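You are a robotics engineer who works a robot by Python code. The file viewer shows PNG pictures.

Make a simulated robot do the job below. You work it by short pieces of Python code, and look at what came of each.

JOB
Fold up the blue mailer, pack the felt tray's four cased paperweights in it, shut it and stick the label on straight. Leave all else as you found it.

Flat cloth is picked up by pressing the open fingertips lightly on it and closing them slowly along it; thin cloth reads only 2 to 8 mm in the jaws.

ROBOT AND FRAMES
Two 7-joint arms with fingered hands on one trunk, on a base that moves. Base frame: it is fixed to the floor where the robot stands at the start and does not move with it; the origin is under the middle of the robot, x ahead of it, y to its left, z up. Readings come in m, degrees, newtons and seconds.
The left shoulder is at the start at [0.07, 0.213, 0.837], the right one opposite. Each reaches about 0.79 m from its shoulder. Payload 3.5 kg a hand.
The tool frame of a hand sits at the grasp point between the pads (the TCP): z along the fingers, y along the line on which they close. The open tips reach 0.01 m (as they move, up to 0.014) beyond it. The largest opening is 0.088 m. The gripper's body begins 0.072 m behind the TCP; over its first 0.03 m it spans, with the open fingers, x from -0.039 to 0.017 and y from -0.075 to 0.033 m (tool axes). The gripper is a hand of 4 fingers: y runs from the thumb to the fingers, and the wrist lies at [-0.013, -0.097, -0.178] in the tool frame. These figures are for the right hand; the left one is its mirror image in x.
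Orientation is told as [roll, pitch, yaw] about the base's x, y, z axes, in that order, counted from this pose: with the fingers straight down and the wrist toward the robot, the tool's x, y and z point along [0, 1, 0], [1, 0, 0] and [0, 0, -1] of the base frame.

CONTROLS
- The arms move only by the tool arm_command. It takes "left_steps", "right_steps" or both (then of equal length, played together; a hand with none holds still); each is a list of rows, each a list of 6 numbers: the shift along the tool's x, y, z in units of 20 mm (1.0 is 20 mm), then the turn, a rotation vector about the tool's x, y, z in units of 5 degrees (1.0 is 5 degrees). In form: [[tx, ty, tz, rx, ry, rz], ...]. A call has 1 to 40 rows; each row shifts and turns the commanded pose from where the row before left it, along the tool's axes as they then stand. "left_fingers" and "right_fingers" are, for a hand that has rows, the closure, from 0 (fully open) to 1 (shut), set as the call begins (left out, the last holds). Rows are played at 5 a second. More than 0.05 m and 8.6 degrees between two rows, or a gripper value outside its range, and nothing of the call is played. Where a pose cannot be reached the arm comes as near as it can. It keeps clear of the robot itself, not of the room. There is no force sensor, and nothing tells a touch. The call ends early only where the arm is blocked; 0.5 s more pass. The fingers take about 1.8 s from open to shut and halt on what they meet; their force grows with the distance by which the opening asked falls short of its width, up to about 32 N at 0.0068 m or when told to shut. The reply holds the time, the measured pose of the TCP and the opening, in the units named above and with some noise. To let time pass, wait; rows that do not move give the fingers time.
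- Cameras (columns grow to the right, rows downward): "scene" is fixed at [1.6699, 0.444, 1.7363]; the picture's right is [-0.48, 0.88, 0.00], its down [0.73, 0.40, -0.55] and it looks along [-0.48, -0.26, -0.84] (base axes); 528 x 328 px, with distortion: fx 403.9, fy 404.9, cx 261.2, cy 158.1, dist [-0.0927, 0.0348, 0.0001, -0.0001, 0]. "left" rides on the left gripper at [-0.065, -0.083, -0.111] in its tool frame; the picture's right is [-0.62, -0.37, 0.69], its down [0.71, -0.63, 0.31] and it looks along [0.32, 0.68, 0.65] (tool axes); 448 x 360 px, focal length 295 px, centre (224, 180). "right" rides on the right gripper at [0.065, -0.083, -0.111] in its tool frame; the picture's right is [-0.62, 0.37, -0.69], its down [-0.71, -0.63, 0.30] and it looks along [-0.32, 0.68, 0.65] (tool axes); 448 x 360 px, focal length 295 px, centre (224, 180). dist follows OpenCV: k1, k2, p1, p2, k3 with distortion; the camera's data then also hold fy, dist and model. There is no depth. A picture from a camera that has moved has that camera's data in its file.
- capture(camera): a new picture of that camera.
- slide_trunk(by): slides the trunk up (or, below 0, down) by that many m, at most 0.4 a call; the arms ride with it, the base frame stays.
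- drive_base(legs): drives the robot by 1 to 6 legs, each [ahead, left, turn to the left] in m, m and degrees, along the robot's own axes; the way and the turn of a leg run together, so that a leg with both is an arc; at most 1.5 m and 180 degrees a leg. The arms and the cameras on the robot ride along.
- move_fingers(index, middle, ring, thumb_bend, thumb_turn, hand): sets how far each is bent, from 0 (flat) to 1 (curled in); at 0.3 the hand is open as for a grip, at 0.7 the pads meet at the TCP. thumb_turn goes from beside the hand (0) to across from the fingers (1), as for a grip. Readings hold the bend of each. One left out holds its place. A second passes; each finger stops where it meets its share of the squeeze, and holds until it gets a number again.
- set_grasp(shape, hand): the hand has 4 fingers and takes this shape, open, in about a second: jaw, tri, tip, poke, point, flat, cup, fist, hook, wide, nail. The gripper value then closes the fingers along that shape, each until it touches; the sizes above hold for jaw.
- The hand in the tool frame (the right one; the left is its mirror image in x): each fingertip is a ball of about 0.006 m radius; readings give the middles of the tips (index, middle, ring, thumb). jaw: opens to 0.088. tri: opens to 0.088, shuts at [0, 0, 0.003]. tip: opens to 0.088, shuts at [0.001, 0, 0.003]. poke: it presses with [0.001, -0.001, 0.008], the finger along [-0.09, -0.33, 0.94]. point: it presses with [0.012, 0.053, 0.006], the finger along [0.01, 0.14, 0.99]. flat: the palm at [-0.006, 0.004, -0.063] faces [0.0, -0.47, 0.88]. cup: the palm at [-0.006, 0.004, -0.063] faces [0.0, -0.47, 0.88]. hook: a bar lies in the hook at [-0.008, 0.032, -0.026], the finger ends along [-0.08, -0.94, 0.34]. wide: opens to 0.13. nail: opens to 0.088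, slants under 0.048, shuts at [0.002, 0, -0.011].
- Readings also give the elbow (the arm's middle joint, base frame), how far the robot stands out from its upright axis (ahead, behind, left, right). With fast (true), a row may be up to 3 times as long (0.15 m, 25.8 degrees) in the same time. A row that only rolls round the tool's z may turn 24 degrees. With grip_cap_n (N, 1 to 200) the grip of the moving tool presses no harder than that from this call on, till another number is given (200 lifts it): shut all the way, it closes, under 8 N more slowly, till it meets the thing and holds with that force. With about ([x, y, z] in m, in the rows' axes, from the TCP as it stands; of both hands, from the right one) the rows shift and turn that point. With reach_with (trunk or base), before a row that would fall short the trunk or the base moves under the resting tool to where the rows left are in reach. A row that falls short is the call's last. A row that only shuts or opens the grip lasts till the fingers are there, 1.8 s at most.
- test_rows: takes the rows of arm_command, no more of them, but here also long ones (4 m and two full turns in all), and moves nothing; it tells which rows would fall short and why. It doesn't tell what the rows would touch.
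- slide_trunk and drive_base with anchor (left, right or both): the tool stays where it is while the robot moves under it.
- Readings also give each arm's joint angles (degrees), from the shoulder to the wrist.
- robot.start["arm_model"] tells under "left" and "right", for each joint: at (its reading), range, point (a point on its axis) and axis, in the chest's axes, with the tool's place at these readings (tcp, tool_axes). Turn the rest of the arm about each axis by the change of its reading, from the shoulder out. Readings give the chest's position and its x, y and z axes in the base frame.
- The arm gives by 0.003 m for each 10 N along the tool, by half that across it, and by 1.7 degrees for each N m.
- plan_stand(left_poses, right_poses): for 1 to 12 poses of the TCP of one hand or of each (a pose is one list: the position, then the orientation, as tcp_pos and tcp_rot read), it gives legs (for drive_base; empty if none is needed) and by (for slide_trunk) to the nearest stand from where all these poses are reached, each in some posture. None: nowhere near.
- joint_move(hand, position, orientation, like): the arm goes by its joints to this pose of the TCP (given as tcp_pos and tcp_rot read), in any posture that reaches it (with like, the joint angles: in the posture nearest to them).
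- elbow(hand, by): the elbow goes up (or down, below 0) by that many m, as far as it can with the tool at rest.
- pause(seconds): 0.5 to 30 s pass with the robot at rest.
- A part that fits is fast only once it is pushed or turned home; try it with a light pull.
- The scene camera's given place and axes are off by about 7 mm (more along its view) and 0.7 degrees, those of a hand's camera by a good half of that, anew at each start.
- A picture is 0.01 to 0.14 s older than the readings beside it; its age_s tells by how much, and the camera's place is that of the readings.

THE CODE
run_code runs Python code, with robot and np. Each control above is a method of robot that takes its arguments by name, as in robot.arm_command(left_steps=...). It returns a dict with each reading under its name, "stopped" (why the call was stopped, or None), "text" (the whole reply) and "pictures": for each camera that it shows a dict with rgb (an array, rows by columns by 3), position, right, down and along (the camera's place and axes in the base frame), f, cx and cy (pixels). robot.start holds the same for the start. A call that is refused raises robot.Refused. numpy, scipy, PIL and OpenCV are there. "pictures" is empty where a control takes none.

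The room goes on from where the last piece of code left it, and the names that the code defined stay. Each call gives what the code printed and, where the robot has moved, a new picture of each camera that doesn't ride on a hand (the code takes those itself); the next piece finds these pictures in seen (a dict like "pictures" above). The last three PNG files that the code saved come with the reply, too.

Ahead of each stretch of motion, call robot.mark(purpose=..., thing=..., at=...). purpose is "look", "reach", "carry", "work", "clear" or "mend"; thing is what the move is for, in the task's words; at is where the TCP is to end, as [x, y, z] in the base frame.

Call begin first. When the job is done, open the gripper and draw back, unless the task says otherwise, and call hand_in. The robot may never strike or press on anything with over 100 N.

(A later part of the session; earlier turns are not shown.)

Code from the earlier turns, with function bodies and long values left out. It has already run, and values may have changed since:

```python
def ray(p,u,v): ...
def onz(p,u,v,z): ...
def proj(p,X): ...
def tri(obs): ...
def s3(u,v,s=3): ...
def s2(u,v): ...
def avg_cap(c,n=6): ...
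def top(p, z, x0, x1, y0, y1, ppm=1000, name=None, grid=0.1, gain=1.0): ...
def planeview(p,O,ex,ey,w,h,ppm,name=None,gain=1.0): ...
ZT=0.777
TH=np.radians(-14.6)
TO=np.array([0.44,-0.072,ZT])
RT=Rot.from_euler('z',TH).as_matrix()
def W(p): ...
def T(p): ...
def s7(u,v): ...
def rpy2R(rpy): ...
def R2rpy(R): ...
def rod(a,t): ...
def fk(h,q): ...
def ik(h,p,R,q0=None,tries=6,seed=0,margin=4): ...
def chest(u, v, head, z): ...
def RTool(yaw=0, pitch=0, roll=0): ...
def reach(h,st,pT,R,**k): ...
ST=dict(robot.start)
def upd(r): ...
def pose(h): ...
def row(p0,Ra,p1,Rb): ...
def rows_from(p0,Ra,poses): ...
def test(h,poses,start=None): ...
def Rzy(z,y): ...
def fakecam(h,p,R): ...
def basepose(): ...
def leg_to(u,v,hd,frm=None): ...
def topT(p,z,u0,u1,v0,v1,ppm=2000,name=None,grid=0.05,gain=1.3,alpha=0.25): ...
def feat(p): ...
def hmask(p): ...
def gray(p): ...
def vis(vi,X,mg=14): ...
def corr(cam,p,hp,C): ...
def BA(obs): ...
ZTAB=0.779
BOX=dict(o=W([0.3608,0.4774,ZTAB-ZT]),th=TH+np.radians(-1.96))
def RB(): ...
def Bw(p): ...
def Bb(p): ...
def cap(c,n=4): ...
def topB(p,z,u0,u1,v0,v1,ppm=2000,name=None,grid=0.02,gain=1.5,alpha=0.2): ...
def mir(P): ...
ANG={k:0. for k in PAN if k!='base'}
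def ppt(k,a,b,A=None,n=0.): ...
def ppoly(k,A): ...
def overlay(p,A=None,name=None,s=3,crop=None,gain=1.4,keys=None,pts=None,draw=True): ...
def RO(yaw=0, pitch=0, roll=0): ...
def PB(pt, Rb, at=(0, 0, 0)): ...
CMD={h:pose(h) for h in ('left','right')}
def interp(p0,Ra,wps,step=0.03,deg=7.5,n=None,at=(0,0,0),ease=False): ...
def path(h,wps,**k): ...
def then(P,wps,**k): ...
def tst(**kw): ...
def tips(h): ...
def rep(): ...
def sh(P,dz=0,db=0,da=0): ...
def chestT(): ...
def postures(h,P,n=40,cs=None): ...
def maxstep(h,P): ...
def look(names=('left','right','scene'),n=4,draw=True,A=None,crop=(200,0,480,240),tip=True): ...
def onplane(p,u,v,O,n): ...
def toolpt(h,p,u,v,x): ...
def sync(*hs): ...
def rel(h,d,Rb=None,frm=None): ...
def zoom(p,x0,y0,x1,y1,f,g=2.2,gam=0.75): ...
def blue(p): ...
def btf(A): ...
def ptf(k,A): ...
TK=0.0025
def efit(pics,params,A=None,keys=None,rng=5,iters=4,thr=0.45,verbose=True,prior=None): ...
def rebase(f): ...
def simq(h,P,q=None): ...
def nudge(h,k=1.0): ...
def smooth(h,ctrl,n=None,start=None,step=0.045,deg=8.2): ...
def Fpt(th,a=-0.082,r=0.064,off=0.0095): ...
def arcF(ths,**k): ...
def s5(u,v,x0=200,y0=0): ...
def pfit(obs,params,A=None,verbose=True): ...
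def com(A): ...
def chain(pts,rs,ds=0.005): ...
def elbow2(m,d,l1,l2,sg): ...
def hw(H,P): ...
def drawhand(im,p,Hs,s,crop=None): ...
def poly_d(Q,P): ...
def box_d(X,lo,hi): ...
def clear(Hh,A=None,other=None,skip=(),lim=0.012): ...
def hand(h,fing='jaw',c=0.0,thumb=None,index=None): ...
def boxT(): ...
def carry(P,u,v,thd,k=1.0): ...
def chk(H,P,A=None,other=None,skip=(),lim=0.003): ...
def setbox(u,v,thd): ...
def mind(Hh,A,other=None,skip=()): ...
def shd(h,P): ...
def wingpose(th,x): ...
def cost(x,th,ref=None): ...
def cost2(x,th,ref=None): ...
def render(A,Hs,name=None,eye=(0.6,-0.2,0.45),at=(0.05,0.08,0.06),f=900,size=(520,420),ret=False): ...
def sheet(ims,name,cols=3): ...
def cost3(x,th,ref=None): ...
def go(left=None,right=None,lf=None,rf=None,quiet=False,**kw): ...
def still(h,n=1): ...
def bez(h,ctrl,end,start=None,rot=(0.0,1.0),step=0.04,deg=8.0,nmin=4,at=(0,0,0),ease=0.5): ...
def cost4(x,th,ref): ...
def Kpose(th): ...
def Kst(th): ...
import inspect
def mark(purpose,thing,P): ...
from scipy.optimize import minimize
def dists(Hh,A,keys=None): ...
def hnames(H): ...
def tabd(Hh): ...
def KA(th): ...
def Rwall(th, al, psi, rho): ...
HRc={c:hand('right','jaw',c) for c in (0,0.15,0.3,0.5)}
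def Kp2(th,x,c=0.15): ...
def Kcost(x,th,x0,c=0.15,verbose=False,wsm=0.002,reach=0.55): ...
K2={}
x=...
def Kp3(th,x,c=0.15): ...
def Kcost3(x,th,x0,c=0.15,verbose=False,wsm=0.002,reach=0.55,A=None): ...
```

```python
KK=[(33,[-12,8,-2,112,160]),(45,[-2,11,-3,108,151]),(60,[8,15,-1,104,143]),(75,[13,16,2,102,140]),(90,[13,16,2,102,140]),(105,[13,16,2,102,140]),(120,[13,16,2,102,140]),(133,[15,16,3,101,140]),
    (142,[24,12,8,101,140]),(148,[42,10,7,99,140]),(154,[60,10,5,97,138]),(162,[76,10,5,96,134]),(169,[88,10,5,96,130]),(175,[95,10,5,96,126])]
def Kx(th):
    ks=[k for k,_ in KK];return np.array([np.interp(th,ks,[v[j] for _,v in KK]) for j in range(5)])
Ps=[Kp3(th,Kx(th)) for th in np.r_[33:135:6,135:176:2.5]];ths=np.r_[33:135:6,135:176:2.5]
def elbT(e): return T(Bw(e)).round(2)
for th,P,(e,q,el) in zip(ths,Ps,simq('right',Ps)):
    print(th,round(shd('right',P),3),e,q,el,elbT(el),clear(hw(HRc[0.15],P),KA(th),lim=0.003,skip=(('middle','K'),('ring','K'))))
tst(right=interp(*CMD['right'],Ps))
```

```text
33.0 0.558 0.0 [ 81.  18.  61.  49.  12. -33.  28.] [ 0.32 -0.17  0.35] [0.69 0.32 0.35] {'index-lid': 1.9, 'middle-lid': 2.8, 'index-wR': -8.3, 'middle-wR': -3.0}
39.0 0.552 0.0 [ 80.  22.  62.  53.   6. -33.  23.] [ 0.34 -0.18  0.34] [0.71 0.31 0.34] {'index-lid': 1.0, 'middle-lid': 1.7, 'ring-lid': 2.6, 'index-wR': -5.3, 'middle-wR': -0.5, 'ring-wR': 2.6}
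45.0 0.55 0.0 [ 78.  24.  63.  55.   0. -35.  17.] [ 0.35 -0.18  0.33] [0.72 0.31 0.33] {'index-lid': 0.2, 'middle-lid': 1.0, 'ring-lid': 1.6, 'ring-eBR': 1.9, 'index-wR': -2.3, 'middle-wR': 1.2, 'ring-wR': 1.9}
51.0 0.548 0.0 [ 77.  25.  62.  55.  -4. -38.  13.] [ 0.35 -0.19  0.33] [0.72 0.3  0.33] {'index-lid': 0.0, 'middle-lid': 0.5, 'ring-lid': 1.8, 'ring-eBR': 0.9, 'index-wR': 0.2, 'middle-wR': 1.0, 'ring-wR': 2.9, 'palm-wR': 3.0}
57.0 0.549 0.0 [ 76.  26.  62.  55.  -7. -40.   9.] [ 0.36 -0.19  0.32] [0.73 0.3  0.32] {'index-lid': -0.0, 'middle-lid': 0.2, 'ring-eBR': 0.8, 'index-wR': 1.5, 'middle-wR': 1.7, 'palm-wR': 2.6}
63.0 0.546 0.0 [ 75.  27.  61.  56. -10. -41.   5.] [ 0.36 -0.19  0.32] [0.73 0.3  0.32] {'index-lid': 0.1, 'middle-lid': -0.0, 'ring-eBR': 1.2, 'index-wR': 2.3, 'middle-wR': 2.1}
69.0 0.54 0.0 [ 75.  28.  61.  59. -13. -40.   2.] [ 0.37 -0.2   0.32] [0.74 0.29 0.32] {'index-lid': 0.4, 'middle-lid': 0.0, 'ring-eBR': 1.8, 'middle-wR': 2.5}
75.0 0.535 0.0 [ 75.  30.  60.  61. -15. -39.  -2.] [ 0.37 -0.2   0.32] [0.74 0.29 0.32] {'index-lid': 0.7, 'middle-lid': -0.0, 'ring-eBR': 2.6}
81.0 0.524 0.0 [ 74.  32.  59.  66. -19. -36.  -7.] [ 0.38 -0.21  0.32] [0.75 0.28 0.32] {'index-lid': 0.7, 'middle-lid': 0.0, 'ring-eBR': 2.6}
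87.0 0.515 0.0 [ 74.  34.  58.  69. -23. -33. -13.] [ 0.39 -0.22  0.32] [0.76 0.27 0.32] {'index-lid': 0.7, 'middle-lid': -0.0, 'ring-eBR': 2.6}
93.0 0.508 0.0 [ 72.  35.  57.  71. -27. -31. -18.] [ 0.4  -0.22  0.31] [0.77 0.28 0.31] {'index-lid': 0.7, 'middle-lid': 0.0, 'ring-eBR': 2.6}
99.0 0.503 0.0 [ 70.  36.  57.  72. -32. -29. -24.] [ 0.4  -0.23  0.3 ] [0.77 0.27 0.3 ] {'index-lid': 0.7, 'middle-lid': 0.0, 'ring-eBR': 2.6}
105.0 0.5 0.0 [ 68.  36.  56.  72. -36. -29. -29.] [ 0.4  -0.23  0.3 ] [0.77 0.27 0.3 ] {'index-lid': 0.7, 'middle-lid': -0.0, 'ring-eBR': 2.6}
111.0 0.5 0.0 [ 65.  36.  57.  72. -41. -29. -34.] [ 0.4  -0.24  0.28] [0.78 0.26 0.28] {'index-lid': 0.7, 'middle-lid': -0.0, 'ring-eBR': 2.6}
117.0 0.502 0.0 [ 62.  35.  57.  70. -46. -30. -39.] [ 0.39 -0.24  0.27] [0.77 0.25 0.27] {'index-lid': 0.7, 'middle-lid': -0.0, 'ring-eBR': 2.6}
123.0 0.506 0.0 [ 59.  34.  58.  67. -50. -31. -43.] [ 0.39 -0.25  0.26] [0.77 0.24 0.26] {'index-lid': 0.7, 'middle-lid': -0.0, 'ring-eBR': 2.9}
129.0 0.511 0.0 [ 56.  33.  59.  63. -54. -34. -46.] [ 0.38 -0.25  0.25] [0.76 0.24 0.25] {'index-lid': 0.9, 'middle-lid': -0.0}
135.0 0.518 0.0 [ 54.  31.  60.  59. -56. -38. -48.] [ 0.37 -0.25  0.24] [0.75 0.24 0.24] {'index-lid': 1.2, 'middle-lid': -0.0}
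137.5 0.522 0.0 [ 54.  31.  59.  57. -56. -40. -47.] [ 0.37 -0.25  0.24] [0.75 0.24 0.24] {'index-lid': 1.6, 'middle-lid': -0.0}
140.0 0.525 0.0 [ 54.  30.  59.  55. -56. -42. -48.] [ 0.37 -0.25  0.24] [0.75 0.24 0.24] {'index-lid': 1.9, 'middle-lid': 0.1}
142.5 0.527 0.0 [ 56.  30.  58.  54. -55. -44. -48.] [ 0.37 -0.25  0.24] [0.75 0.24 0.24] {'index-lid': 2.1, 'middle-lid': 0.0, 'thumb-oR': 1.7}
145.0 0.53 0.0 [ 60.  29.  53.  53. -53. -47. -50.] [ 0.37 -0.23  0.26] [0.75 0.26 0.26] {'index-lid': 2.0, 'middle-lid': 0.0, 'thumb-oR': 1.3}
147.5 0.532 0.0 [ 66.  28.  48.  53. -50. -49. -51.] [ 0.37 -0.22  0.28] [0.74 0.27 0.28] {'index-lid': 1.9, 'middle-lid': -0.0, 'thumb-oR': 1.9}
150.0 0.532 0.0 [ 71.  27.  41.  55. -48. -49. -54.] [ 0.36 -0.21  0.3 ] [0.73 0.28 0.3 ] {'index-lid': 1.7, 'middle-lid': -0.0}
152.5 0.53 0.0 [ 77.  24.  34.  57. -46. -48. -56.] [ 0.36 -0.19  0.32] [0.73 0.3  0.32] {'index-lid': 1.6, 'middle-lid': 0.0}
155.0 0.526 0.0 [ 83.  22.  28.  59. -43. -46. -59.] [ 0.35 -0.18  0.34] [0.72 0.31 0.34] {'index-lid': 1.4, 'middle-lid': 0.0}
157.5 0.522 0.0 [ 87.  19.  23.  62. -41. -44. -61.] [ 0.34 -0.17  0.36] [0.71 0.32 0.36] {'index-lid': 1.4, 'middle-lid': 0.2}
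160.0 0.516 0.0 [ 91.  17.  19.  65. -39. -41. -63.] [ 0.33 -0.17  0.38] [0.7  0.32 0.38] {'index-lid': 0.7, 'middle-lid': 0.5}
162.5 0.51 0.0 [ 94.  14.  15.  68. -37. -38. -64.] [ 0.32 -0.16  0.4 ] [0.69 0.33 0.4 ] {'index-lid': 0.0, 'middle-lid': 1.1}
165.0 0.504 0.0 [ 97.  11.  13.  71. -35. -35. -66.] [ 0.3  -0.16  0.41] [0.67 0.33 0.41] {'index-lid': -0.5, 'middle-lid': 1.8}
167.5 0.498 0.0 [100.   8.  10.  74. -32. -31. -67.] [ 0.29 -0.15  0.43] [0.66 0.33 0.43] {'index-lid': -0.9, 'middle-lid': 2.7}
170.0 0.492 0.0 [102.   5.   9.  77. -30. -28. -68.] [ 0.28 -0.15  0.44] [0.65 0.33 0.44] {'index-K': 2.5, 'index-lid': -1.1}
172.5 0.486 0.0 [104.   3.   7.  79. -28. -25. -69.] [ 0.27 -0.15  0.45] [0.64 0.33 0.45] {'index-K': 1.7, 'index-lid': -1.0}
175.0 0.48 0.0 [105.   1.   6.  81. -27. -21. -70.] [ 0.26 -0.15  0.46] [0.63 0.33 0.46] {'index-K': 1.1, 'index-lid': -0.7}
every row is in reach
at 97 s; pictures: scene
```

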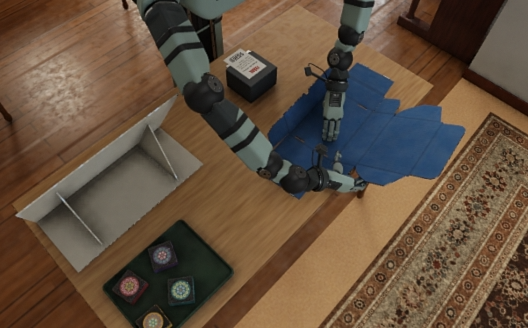

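```python
for th in (33,60,90,120,135,148,175):
    o=postures('right',Kp3(th,Kx(th)),n=24)
    print(th)
    for el,q in [o[0],o[len(o)//3],o[2*len(o)//3],o[-1]]: print('   ',elbT(el),q.round(0))
print(robot.start['text'][:1500])
```

```text
33
    [0.57 0.28 0.24] [  50.  -14. -137.   41.   40.   77. -103.]
    [0.68 0.32 0.32] [ 72.  16.  96.  39.  44. -25.  -5.]
    [0.63 0.33 0.34] [ 82.   1.  -8.  28. -55. -18.  98.]
    [0.66 0.33 0.37] [ 87.  10.  26.  47. -25. -31.  62.]
60
    [0.58 0.28 0.24] [  52.  -13. -108.   37.   58.   88. -128.]
    [0.56 0.31 0.29] [  64.  -17. -110.   36.  -59.   88.  128.]
    [0.73 0.29 0.31] [ 69.  28.  83.  54.  16. -41. -13.]
    [0.71 0.31 0.33] [ 79.  20.  39.  49. -37. -38.  31.]
90
    [0.55 0.28 0.24] [  57.  -20.  -71.   48.   82.  108. -148.]
    [0.78 0.24 0.26] [ 54.  38. 101.  71.  17. -33. -46.]
    [0.77 0.27 0.31] [ 69.  37.  68.  71. -15. -33. -23.]
    [0.71 0.31 0.34] [ 82.  18.  15.  58. -65. -13.  16.]
120
    [0.79 0.2  0.23] [ 42.  40. 101.  75.  -6. -39. -70.]
    [0.79 0.21 0.24] [ 48.  40.  87.  74. -20. -37. -61.]
    [0.75 0.27 0.28] [ 66.  28.  39.  63. -64. -21. -29.]
    [0.72 0.28 0.28] [ 68.  22.  25.  57. -75. -11. -21.]
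135
    [0.78 0.2  0.22] [ 41.  38.  95.  68. -16. -47. -77.]
    [0.77 0.21 0.23] [ 45.  37.  85.  67. -28. -45. -69.]
    [0.72 0.26 0.24] [ 58.  22.  34.  45. -79. -21. -29.]
    [0.73 0.25 0.24] [ 57.  26.  46.  52. -69. -30. -37.]
148
    [0.74 0.25 0.24] [  49.   28.  119.   50.   58.  -47. -133.]
    [0.7  0.28 0.26] [ 63.  19.  29.  33. -78. -39. -26.]
    [0.77 0.25 0.27] [ 60.  36.  78.  63.  -2. -55. -88.]
    [0.75 0.27 0.28] [ 66.  31.  54.  58. -38. -52. -61.]
175
    [0.73 0.29 0.31] [  68.   27.  100.   73.   63.   -5. -130.]
    [0.73 0.31 0.37] [  84.   27.   70.   79.   41.  -17. -115.]
    [0.55 0.33 0.44] [102. -16. -21.  76. -55. -10. -51.]
    [0.66 0.33 0.45] [104.   8.  19.  83. -11. -24. -80.]
time_s: 0.0
left_tcp_pos: [0.4394, 0.3514, 0.9571]
left_tcp_rot: [0.0, 0.1, 0.0]
left_finger_gap: 0.0875
left_shape: jaw
left_bend: [0.3, 0.3, 0.3, 0.3, 0.97]
left_fingertips: [[-0.0054, 0.0494, 0.0018], [0.0087, 0.0495, 0.0025], [0.0238, 0.0496, 0.0003], [0.0002, -0.0498, 0.0018]]
left_joint angles: [169.8, -8.7, -56.0, 91.9, -62.5, -41.2, 9.5]
left_elbow: [0.1367, 0.1928, 1.1262]
right_tcp_pos: [0.4618, -0.0731, 0.9787]
right_tcp_rot: [-0.1, 0.1, 0.0]
right_finger_gap: 0.0875
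right_shape: jaw
right_bend: [0.3, 0.3, 0.3, 0.3, 0.97]
right_fingertips: [[0.0052, 0.0493, 0.0021], [-0.0085, 0.0499, 0.0035], [-0.0227, 0.0504, -0.0004], [-0.0001, -0.0506, 0.0013]]
right_joint angles: [169.8, 7.5, 49.3, 84.6, 60.6, -45.1, -16.5]
right_elbow: [0.1417, -0.2268, 1.1243]
trunk travel left (down, up): [-0.4, 0.44]
robot x, y, heading: [0.0002, 0.0008, -0.2]
stands out: [0.526, 0.265, 0.414, 0.301]
chest position: [0.0012, 0.0007, 0.8371]
chest axes: [[1.0, 0.0, -0.0021], [0.0, 1.0, -0.0006], [0.0021, 0.0006, 1.0]]
at 97 s; pictures: none, as the robot has not moved
```

```python
import contextlib,copy
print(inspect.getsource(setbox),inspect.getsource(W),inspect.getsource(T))
@contextlib.contextmanager
def hyp(rob=None,box=None):
    s0=(ST['chest position'],ST['chest axes']);b0=copy.deepcopy(BOX)
    try:
        if rob:
            p=W([rob[0],rob[1],0]);p[2]=rob[3];h=TH+np.radians(rob[2]);ST['chest position']=list(p);ST['chest axes']=rod([0,0,1],h).T.tolist()
        if box: BOX['o']=W([box[0],box[1],ZTAB-ZT]);BOX['th']=TH+np.radians(box[2])
        yield
    finally:
        ST['chest position'],ST['chest axes']=s0;BOX.update(b0)
def card_d(X):
    X=np.atleast_2d(X);c=np.clip(X[:,0],0.72,1.15);A_=np.array([0.10,0.]);B_=np.array([0.246,0.266]);d=B_-A_
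    t=np.clip(((X[:,1:]-A_)@d)/(d@d),0,1);return np.hypot(X[:,0]-c,np.linalg.norm(X[:,1:]-(A_+t[:,None]*d),axis=1))
def armclear(h,q):
    c,A=chestT();pts=fk(h,q)[2];S_,E_,W_=[(c+A@pts[i]-TO)@RT for i in (1,3,5)]
    X=np.vstack([S_+(E_-S_)*t for t in np.linspace(0,1,12)]+[E_+(W_-E_)*t for t in np.linspace(0,1,12)])
    return card_d(X).min()-0.05,E_
def simarm(h,Ps,q=None):
    c,A=chestT();q=np.array(ST[h+'_joint angles']) if q is None else q;out=[]
    for p,R in Ps:
        e,q=ik(h,A.T@(p-c),A.T@R,q0=q,tries=1,margin=1);out.append((e,q,*armclear(h,q)))
    return out
print(T(ST['chest position']),basepose())
def rollposes():
    return [PB([0.128,0,0.06],RO(90,p,0),at=(0,-0.035,0.004)) for p in (55,45,30,15,0)]
for rob,box in [((0.395,-0.022,87.8,1.185),(0.355,0.457,5.4)),((0.335,0.0,100,1.26),(0.355,0.457,5.4)),((0.335,0.03,100,1.27),(0.355,0.457,5.4)),((0.335,-0.02,100,1.24),(0.26,0.41,10)),((0.335,-0.02,106,1.22),(0.21,0.41,16)),((0.335,-0.02,111,1.2),(0.17,0.40,21))]:
    with hyp(rob,box):
        Pk=[Kp3(th,Kx(th)) for th in ths];o=simarm('right',Pk);i=np.argmin([x[2] for x in o])
        print(rob,box,'\n  K: maxerr',round(max(x[0] for x in o),3),'shd',round(max(shd('right',P) for P in Pk),3),'clear',round(o[i][2],3),o[i][3].round(2),ths[i])
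        o=simarm('right',rollposes(),o[-8][1]);print('  roll',[(round(x[0],3),round(x[2],3)) for x in o],o[0][3].round(2),o[0][1].round(0),o[-1][1].round(0))
```

```text
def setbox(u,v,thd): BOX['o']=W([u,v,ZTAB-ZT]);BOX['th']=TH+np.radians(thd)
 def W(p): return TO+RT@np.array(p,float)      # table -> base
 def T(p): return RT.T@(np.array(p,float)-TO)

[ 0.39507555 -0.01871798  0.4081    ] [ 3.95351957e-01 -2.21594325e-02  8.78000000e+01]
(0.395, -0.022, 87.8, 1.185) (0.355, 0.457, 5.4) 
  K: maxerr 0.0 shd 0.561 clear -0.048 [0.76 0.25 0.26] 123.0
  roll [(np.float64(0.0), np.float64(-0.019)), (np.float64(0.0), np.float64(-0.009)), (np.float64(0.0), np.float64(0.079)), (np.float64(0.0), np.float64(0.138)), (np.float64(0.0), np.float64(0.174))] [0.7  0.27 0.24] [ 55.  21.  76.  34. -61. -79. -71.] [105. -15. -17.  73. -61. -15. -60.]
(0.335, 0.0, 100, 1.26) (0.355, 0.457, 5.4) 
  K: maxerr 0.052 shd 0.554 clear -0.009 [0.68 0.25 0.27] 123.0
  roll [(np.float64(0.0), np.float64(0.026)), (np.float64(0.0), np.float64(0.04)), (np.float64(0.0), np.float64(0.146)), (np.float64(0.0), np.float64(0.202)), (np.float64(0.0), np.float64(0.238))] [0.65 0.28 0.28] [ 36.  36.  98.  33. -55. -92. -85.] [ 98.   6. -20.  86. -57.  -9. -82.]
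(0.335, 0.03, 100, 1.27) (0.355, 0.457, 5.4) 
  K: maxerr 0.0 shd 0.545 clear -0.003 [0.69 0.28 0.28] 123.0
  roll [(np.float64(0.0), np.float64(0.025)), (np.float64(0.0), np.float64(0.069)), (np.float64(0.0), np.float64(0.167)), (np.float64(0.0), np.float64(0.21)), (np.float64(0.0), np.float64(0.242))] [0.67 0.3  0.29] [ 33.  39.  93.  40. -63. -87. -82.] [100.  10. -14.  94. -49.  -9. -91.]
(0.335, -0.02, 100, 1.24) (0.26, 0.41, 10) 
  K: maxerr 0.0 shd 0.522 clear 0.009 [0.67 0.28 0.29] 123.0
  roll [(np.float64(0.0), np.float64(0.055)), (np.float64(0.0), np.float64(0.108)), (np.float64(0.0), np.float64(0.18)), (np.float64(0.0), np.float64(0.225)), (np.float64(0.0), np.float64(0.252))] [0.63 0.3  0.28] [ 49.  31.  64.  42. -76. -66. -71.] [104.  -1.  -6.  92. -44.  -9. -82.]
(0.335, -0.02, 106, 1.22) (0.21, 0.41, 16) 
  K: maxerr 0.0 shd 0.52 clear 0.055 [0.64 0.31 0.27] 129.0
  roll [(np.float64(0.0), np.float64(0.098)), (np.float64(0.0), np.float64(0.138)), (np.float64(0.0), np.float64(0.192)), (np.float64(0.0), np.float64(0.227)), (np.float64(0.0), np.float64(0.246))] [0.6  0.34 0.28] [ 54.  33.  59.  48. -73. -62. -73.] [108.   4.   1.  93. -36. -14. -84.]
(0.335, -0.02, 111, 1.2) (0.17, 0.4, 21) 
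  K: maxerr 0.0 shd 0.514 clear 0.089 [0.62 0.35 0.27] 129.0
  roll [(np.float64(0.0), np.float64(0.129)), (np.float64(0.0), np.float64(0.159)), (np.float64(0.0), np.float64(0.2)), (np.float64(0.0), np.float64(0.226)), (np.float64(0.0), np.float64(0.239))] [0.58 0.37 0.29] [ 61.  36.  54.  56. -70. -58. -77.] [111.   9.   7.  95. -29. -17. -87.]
at 97 s; pictures: none, as the robot has not moved
```

```python
HLc={c:hand('left','jaw',c) for c in (0,0.1,0.25,0.4,0.6,0.97)}
def maxlid(Hh,part=('K','lid','tuck','wL','wR')):
    for th in range(90,175):
        D=dists(Hh,dict(K=th,lid=0),part)
        if min(d.min() for d in D.values())<0: return th
for c in (0.1,0.25,0.4):
    for yaw in (0,-20,-35,-50):
        # push the hold as near the front wall as it goes
        for b in np.arange(-0.045,0.0,0.002):
            P=PB([0.07,b,0.010],RO(yaw,0,0));Hh=hw(HLc[c],P)
            if min(d.min() for d in dists(Hh,{},['F','eFR']).values())>0.004: break
        print(c,yaw,round(b,3),'lid',maxlid(Hh),'wall',maxlid(Hh,('K',)),'shd',round(shd('left',P),3),simq('left',interp(*CMD['left'],[P]))[-1][:2])
print()
for a in (0.045,-0.04):
  for yaw,pit,rol in [(0,20,0),(0,20,15),(0,12,25),(0,20,30)]:
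    P=PB(ppt('F',a,-0.126),RO(yaw,pit,rol))
    print(a,yaw,pit,rol,simq('left',interp(*CMD['left'],[P]))[-1],clear(hw(HLc[0.6],P),other=hw(HRc[0],CMD['right'])))
```

```text
0.1 0 -0.017 lid 127 wall 128 shd 0.434 (np.float64(0.0), array([93., -9., 49., 91., 61., 32., 21.]))
0.1 -20 -0.021 lid 126 wall 127 shd 0.419 (np.float64(0.0), array([98., -4., 42., 99., 39., 35., -2.]))
0.1 -35 -0.027 lid 125 wall 131 shd 0.414 (np.float64(0.0), array([101.,  -2.,  35., 102.,  21.,  33., -23.]))
0.1 -50 -0.035 lid 123 wall 138 shd 0.414 (np.float64(0.0), array([103.,   0.,  30., 102.,   5.,  27., -42.]))
0.25 0 -0.025 lid 129 wall 136 shd 0.429 (np.float64(0.0), array([ 93., -10.,  50.,  92.,  63.,  33.,  23.]))
0.25 -20 -0.027 lid 128 wall 133 shd 0.415 (np.float64(0.0), array([ 98.,  -4.,  42., 100.,  40.,  36.,  -1.]))
0.25 -35 -0.031 lid 126 wall 135 shd 0.411 (np.float64(0.0), array([101.,  -2.,  36., 103.,  21.,  34., -22.]))
0.25 -50 -0.039 lid 124 wall 144 shd 0.411 (np.float64(0.0), array([103.,   0.,  30., 103.,   5.,  28., -41.]))
0.4 0 -0.029 lid 130 wall 141 shd 0.426 (np.float64(0.0), array([ 93., -10.,  50.,  93.,  63.,  33.,  24.]))
0.4 -20 -0.033 lid 129 wall 140 shd 0.411 (np.float64(0.0), array([ 98.,  -5.,  43., 101.,  41.,  37.,  -0.]))
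0.4 -35 -0.037 lid 127 wall 142 shd 0.407 (np.float64(0.0), array([101.,  -2.,  36., 104.,  22.,  35., -21.]))
0.4 -50 -0.043 lid 125 wall 154 shd 0.408 (np.float64(0.0), array([103.,   0.,  30., 104.,   6.,  29., -41.]))

0.045 0 20 0 (np.float64(0.033), array([ 98., -22.,  44., 113.,  83.,  43.,  64.]), array([-0.04, -0.13,  0.42])) {}
0.045 0 20 15 (np.float64(0.052), array([ 99., -22.,  47., 107.,  83.,  31.,  50.]), array([-0.04, -0.14,  0.43])) {}
0.045 0 12 25 (np.float64(0.049), array([ 99., -22.,  50., 101.,  83.,  21.,  37.]), array([-0.04, -0.14,  0.43])) {}
0.045 0 20 30 (np.float64(0.078), array([100., -22.,  48., 101.,  83.,  23.,  38.]), array([-0.04, -0.14,  0.43])) {}
-0.04 0 20 0 (np.float64(0.0), array([ 38.,  33., 100., 128.,  57., 107., -37.]), array([-0.32, -0.2 ,  0.2 ])) {}
-0.04 0 20 15 (np.float64(0.04), array([102., -22.,  37., 120.,  83.,  33.,  65.]), array([-0.04, -0.13,  0.44])) {}
-0.04 0 12 25 (np.float64(0.029), array([102., -22.,  41., 115.,  83.,  22.,  52.]), array([-0.04, -0.14,  0.44])) {}
-0.04 0 20 30 (np.float64(0.058), array([102., -22.,  39., 113.,  83.,  22.,  51.]), array([-0.04, -0.13,  0.44])) {}
at 97 s; pictures: none, as the robot has not moved
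```

```python
HRc[0.97]=hand('right','jaw',0.97);HRc[0.6]=hand('right','jaw',0.6)
def pinchpose(x,K=31.5):
    A={**ANG,'K':K}
    return PB(ppt('lid',x[3]*1e-3,x[4]*1e-3,A),Rwall(K-2,*x[:3]),(0,0,0.003))
for x in [(-17,10,0,108,178),(-17,0,0,108,178),(-17,0,10,108,175),(-22,0,10,110,175),(-17,-8,10,110,175),(-10,0,10,108,172),(-17,20,10,108,172)]:
    P=pinchpose(x)
    print(x,round(shd('right',P),3),Bb(P[0]).round(3),simq('right',interp(*CMD['right'],[P]))[-1][:2],'\n   open',clear(hw(HRc[0.3],P),lim=0.006),'\n   shut',clear(hw(HRc[0.97],P),lim=0.004))
print(shd('right',CMD['right']))
```

```text
(-17, 10, 0, 108, 178) 0.585 [0.111 0.163 0.055] (np.float64(0.0), array([ 76.,   5.,  57.,  25.,  17., -44.,  28.])) 
   open {} 
   shut {'ring-K': -0.4, 'index-lid': -2.4, 'middle-lid': -1.8, 'ring-lid': 1.7, 'thumb-lid': -0.1, 'ring-eBR': 1.4, 'index-wR': -2.3, 'middle-wR': -1.8, 'ring-wR': -1.0, 'thumb-wR': 0.7}
(-17, 0, 0, 108, 178) 0.569 [0.111 0.163 0.054] (np.float64(0.0), array([ 76.,  14.,  65.,  41.,  16., -30.,  32.])) 
   open {'ring-eBR': 6.0, 'palm-eBR': 3.4} 
   shut {'ring-K': -1.0, 'index-lid': -2.4, 'middle-lid': -1.9, 'ring-lid': -1.6, 'thumb-lid': -0.1, 'ring-eBR': 0.6, 'palm-eBR': 3.4, 'index-wR': -2.4, 'middle-wR': -1.7, 'ring-wR': -2.1, 'thumb-wR': 0.8}
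(-17, 0, 10, 108, 175) 0.577 [0.111 0.16  0.053] (np.float64(0.0), array([ 77.,   9.,  63.,  32.,  22., -39.,  38.])) 
   open {'ring-eBR': -2.4, 'palm-eBR': 0.0} 
   shut {'ring-K': -6.2, 'index-lid': -1.7, 'middle-lid': -3.4, 'ring-lid': -4.2, 'thumb-lid': -0.3, 'ring-eBR': -7.3, 'palm-eBR': 0.0, 'index-wR': -1.6, 'middle-wR': -3.0, 'ring-wR': -4.0, 'thumb-wR': 0.6}
(-22, 0, 10, 110, 175) 0.567 [0.113 0.16  0.053] (np.float64(0.0), array([ 79.,  12.,  64.,  40.,  26., -30.,  39.])) 
   open {'ring-eBR': -4.3, 'palm-eBR': 4.9} 
   shut {'ring-K': -6.4, 'index-lid': -0.7, 'middle-lid': -3.0, 'ring-lid': -2.0, 'thumb-lid': -0.7, 'ring-eBR': -9.0, 'index-wR': -1.0, 'middle-wR': -3.0, 'ring-wR': -3.2, 'thumb-wR': -0.3}
(-17, -8, 10, 110, 175) 0.565 [0.113 0.16  0.053] (np.float64(0.0), array([ 75.,  16.,  70.,  43.,  21., -29.,  41.])) 
   open {'middle-eBR': 2.0, 'ring-eBR': -9.0, 'palm-eBR': -4.9, 'ring-table': 5.6} 
   shut {'ring-K': -6.3, 'index-lid': -0.8, 'middle-lid': -3.4, 'ring-lid': -5.5, 'thumb-lid': -0.2, 'middle-eBR': -0.6, 'ring-eBR': -9.2, 'palm-eBR': -4.9, 'index-wR': -1.1, 'middle-wR': -3.2, 'ring-wR': -4.5, 'thumb-wR': -0.1}
(-10, 0, 10, 108, 172) 0.592 [0.111 0.158 0.051] (np.float64(0.0), array([ 70.,   2.,  54.,  11.,   4., -57.,  51.])) 
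   open {'ring-eBR': -0.4, 'palm-eBR': -5.3} 
   shut {'ring-K': -6.2, 'index-lid': -1.8, 'middle-lid': -3.7, 'ring-lid': -2.9, 'thumb-lid': 0.2, 'ring-eBR': -4.9, 'palm-eBR': -5.3, 'index-wR': -1.6, 'middle-wR': -2.8, 'ring-wR': -1.2, 'thumb-wR': 0.8}
(-17, 20, 10, 108, 172) 0.606 [0.111 0.159 0.052] (np.float64(0.017), array([ 74.,  -3.,  33.,   8.,   0., -63.,  52.])) 
   open {'palm-wR': 4.1} 
   shut {'ring-K': -4.3, 'index-lid': -1.6, 'middle-lid': -2.5, 'ring-lid': 3.9, 'thumb-lid': -0.3, 'ring-eBR': -5.2, 'index-wR': -1.5, 'middle-wR': -2.8, 'ring-wR': 0.1, 'thumb-wR': 0.6}
0.5747877636976695
at 97 s; pictures: none, as the robot has not moved
```

```python
Pp=pinchpose((-17,4,-2,108,180))
P=path('right',[Pp],n=8,ease=True)
w=chk(HRc[0.15],P,lim=0.004);print(w,shd('right',Pp))
if all(v[0]>0 for v in w.values()) and tst(right=P):
    mark('reach','blue mailer',Pp)
    go(right=P,rf=0.3,grip_cap_n=22,quiet=True)
    go(right=still('right',1),rf=1.0)
    V=look(['right','scene'])
```

```text
{} 0.5751744767051639
every row is in reach
left tcp [ 0.0295 -0.0041  0.013 ] err mm [4.  3.2 6.5] deg [ 0.9 -0.7 -0.2] gap 0.0721 bend [0.34, 0.34, 0.34, 0.39, 0.97] 
   tips [[71.2, 16.4, 10.7], [63.3, 28.8, 10.3], [55.9, 39.9, 13.7], [-6.0, -28.7, 10.2]] q [104.0, 7.0, 22.4, 100.5, -7.7, 18.5, -57.1] elbow [-0.19 -0.09  0.45]
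right tcp [0.1111 0.163  0.0535] err mm [ 0.2 -1.9 -2.1] deg [0.5 0.  0.3] gap 0.0 bend [0.7, 0.71, 0.71, 0.69, 1.0] 
   tips [[106.8, 169.4, 53.4], [109.9, 156.3, 45.5], [113.6, 144.6, 40.0], [107.4, 160.0, 58.1]] q [76.7, 12.8, 62.5, 38.2, 14.9, -32.7, 28.5] elbow [ 0.29 -0.16  0.32]
t 104.3 chest z 1.1865
at 106 s; pictures: scene, right.png, scene.png
```

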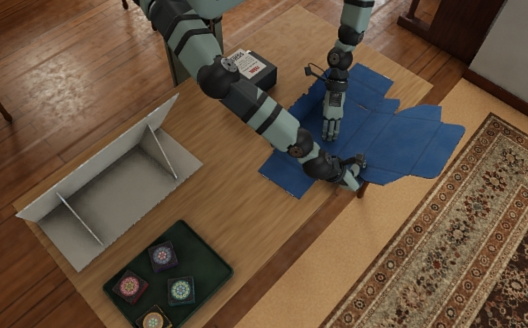

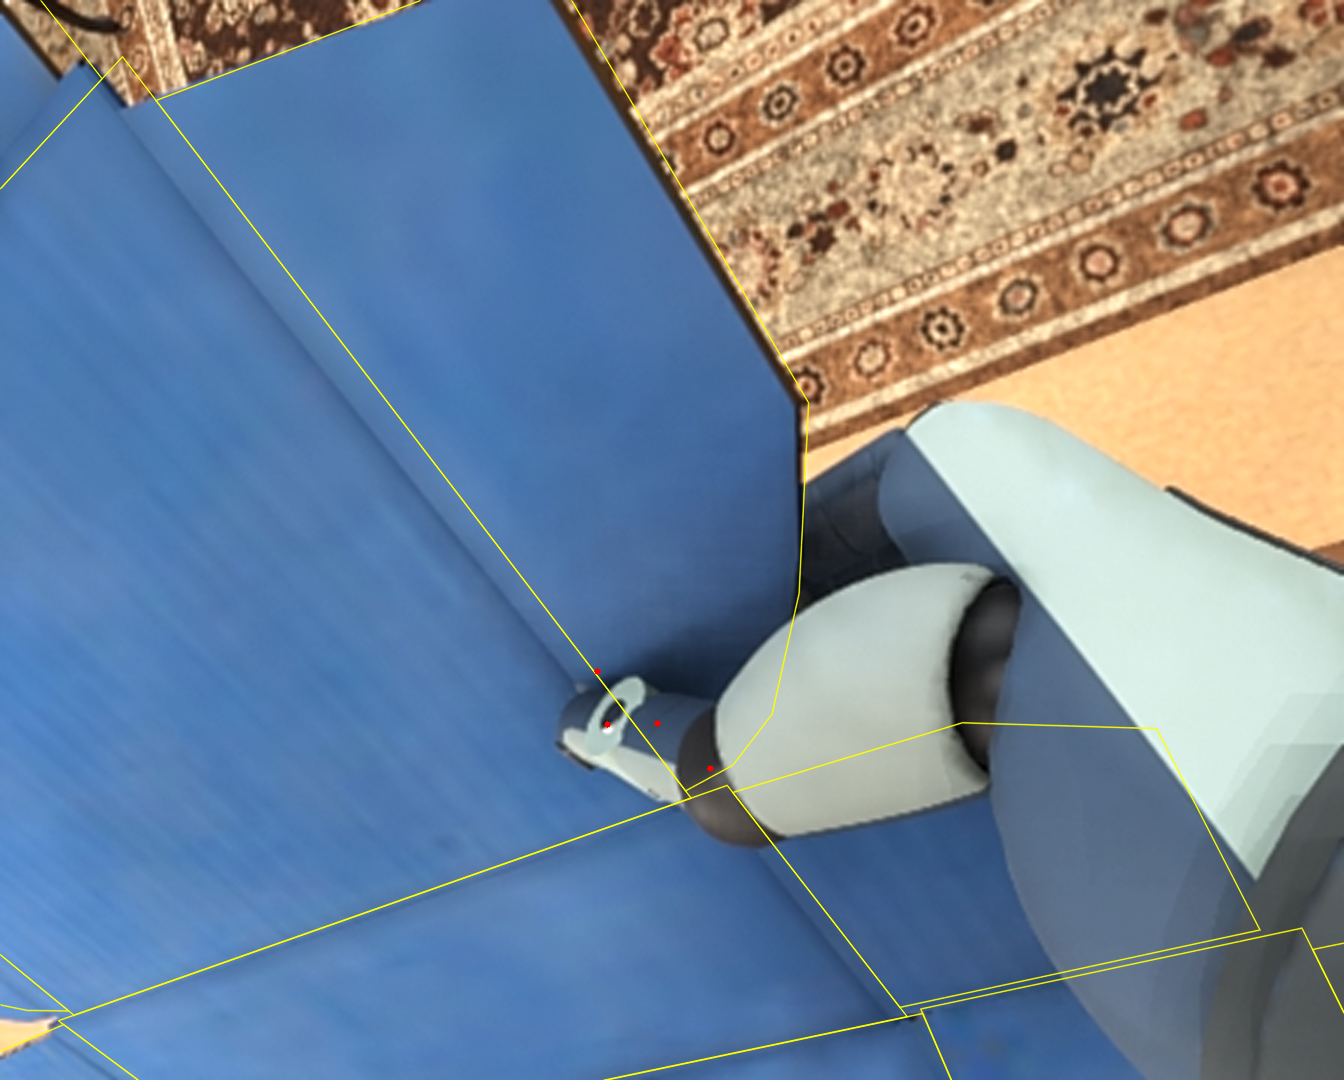

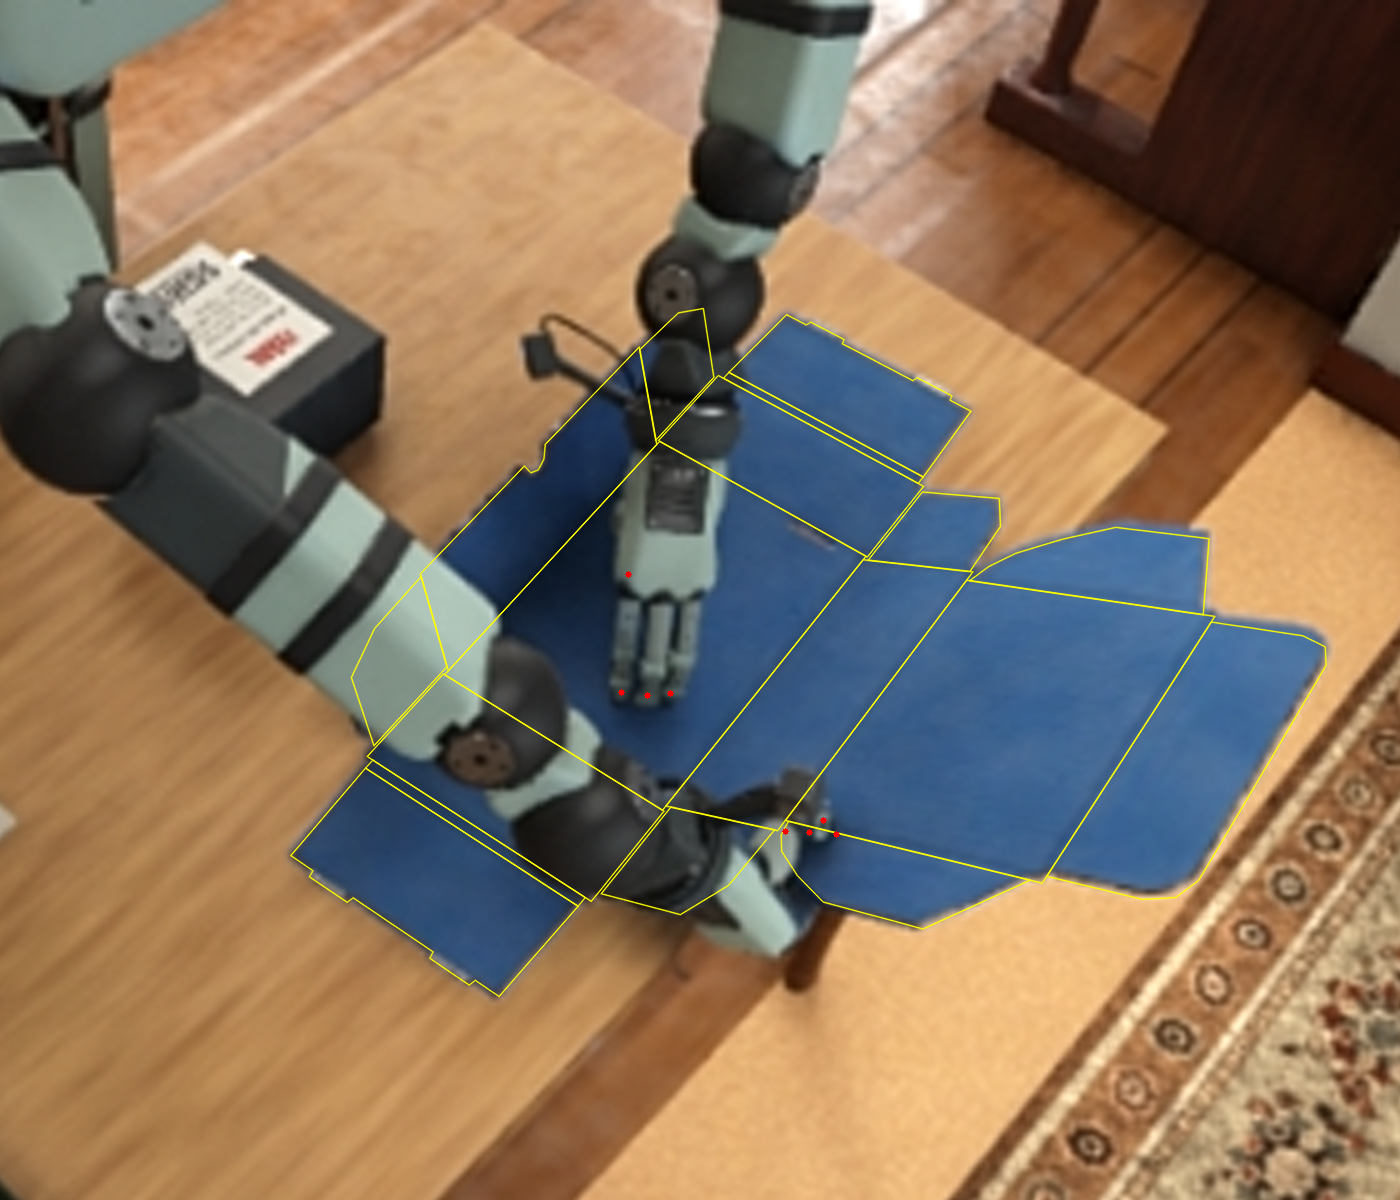

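```python
PL=PB([0.06,-0.018,0.04],RO(-25,0,0))
P=bez('left',[[0.028,-0.007,0.04]],PL,rot=(0.2,1.0),nmin=6)
w=chk(HLc[0.25],P[2:],other=hw(HRc[0.97],CMD['right']),lim=0.006);print(w)
leg=leg_to(0.35,-0.02,104);print(leg)
if all(v[0]>0 for v in w.values()) and tst(left=P):
    mark('clear','blue mailer',PL)
    go(left=P,lf=0.25,quiet=True)
    b0=np.array(ST['robot x, y, heading']);C0={h:CMD[h] for h in CMD}
    def rigid(b0,b1):
        Rz=rod([0,0,1],np.radians(b1[2]-b0[2]));return Rz,np.r_[b1[:2],0]-Rz@np.r_[b0[:2],0]
    p1=W([0.35,-0.02,0]);Rz,t=rigid(b0,np.r_[p1[:2],104+np.degrees(TH)])
    mark('carry','blue mailer',Rz@CMD['right'][0]+t)
    r=upd(robot.drive_base(legs=[leg]));print(r['stopped'],r['text'][-600:])
    b1=np.array(ST['robot x, y, heading']);Rz,t=rigid(b0,b1)
    for h in CMD: CMD[h]=(Rz@C0[h][0]+t,Rz@C0[h][1])
    BOX['o']=Rz@BOX['o']+t;BOX['th']+=np.radians(b1[2]-b0[2])
    print(basepose(),boxT());rep()
    V=look(crop=(200,0,480,240))
```

```text
{}
[0.006832572750673167, 0.04503962215156193, 16.19999999999999]
every row is in reach
None ight_tcp_rot: [61.5, 53.2, 68.5]
right_finger_gap: 0.0
right_shape: jaw
right_bend: [0.7, 0.71, 0.71, 0.69, 1.0]
right_fingertips: [[0.0046, 0.0021, 0.0041], [-0.0101, 0.002, 0.0031], [-0.0232, 0.001, -0.0007], [-0.0001, -0.0079, 0.002]]
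right_joint angles: [76.9, 13.1, 62.5, 38.8, 15.0, -32.4, 28.5]
right_elbow: [1.0352, 0.171, 1.1053]
trunk travel left (down, up): [-0.749, 0.091]
robot x, y, heading: [0.774, -0.1773, 89.3]
stands out: [0.691, 0.265, 0.274, 0.329]
chest position: [0.7738, -0.1742, 1.1856]
chest axes: [[0.0123, 0.9999, -0.0041], [-0.9999, 0.0123, 0.0005], [0.0006, 0.004, 1.0]]
[ 3.49757766e-01 -1.77086100e-02  1.03900000e+02] (np.float64(0.1783), np.float64(0.4312), np.float64(21.5))
left tcp [ 0.0583 -0.0201  0.0396] err mm [-1.7 -2.1 -0.4] deg [ 0.2  0.  -0.2] gap 0.0652 bend [0.41, 0.4, 0.4, 0.4, 0.99] 
   tips [[79.9, 13.0, 36.9], [66.7, 18.8, 35.2], [53.6, 25.4, 39.3], [41.4, -55.8, 36.7]] q [106.6, -3.1, 38.2, 105.8, 32.2, 33.3, -5.8] elbow [-0.14 -0.1   0.47]
right tcp [0.1089 0.1621 0.0538] err mm [-2.  -2.9 -1.8] deg [0.5 0.  0.4] gap 0.0 bend [0.7, 0.71, 0.71, 0.69, 1.0] 
   tips [[105.2, 167.4, 53.4], [107.3, 154.8, 46.0], [111.8, 142.9, 41.0], [104.7, 158.0, 59.5]] q [76.9, 13.1, 62.5, 38.8, 15.0, -32.4, 28.5] elbow [ 0.3  -0.17  0.33]
t 110.0 chest z 1.1856
at 110 s; pictures: scene, left.png, right.png, scene.png
```

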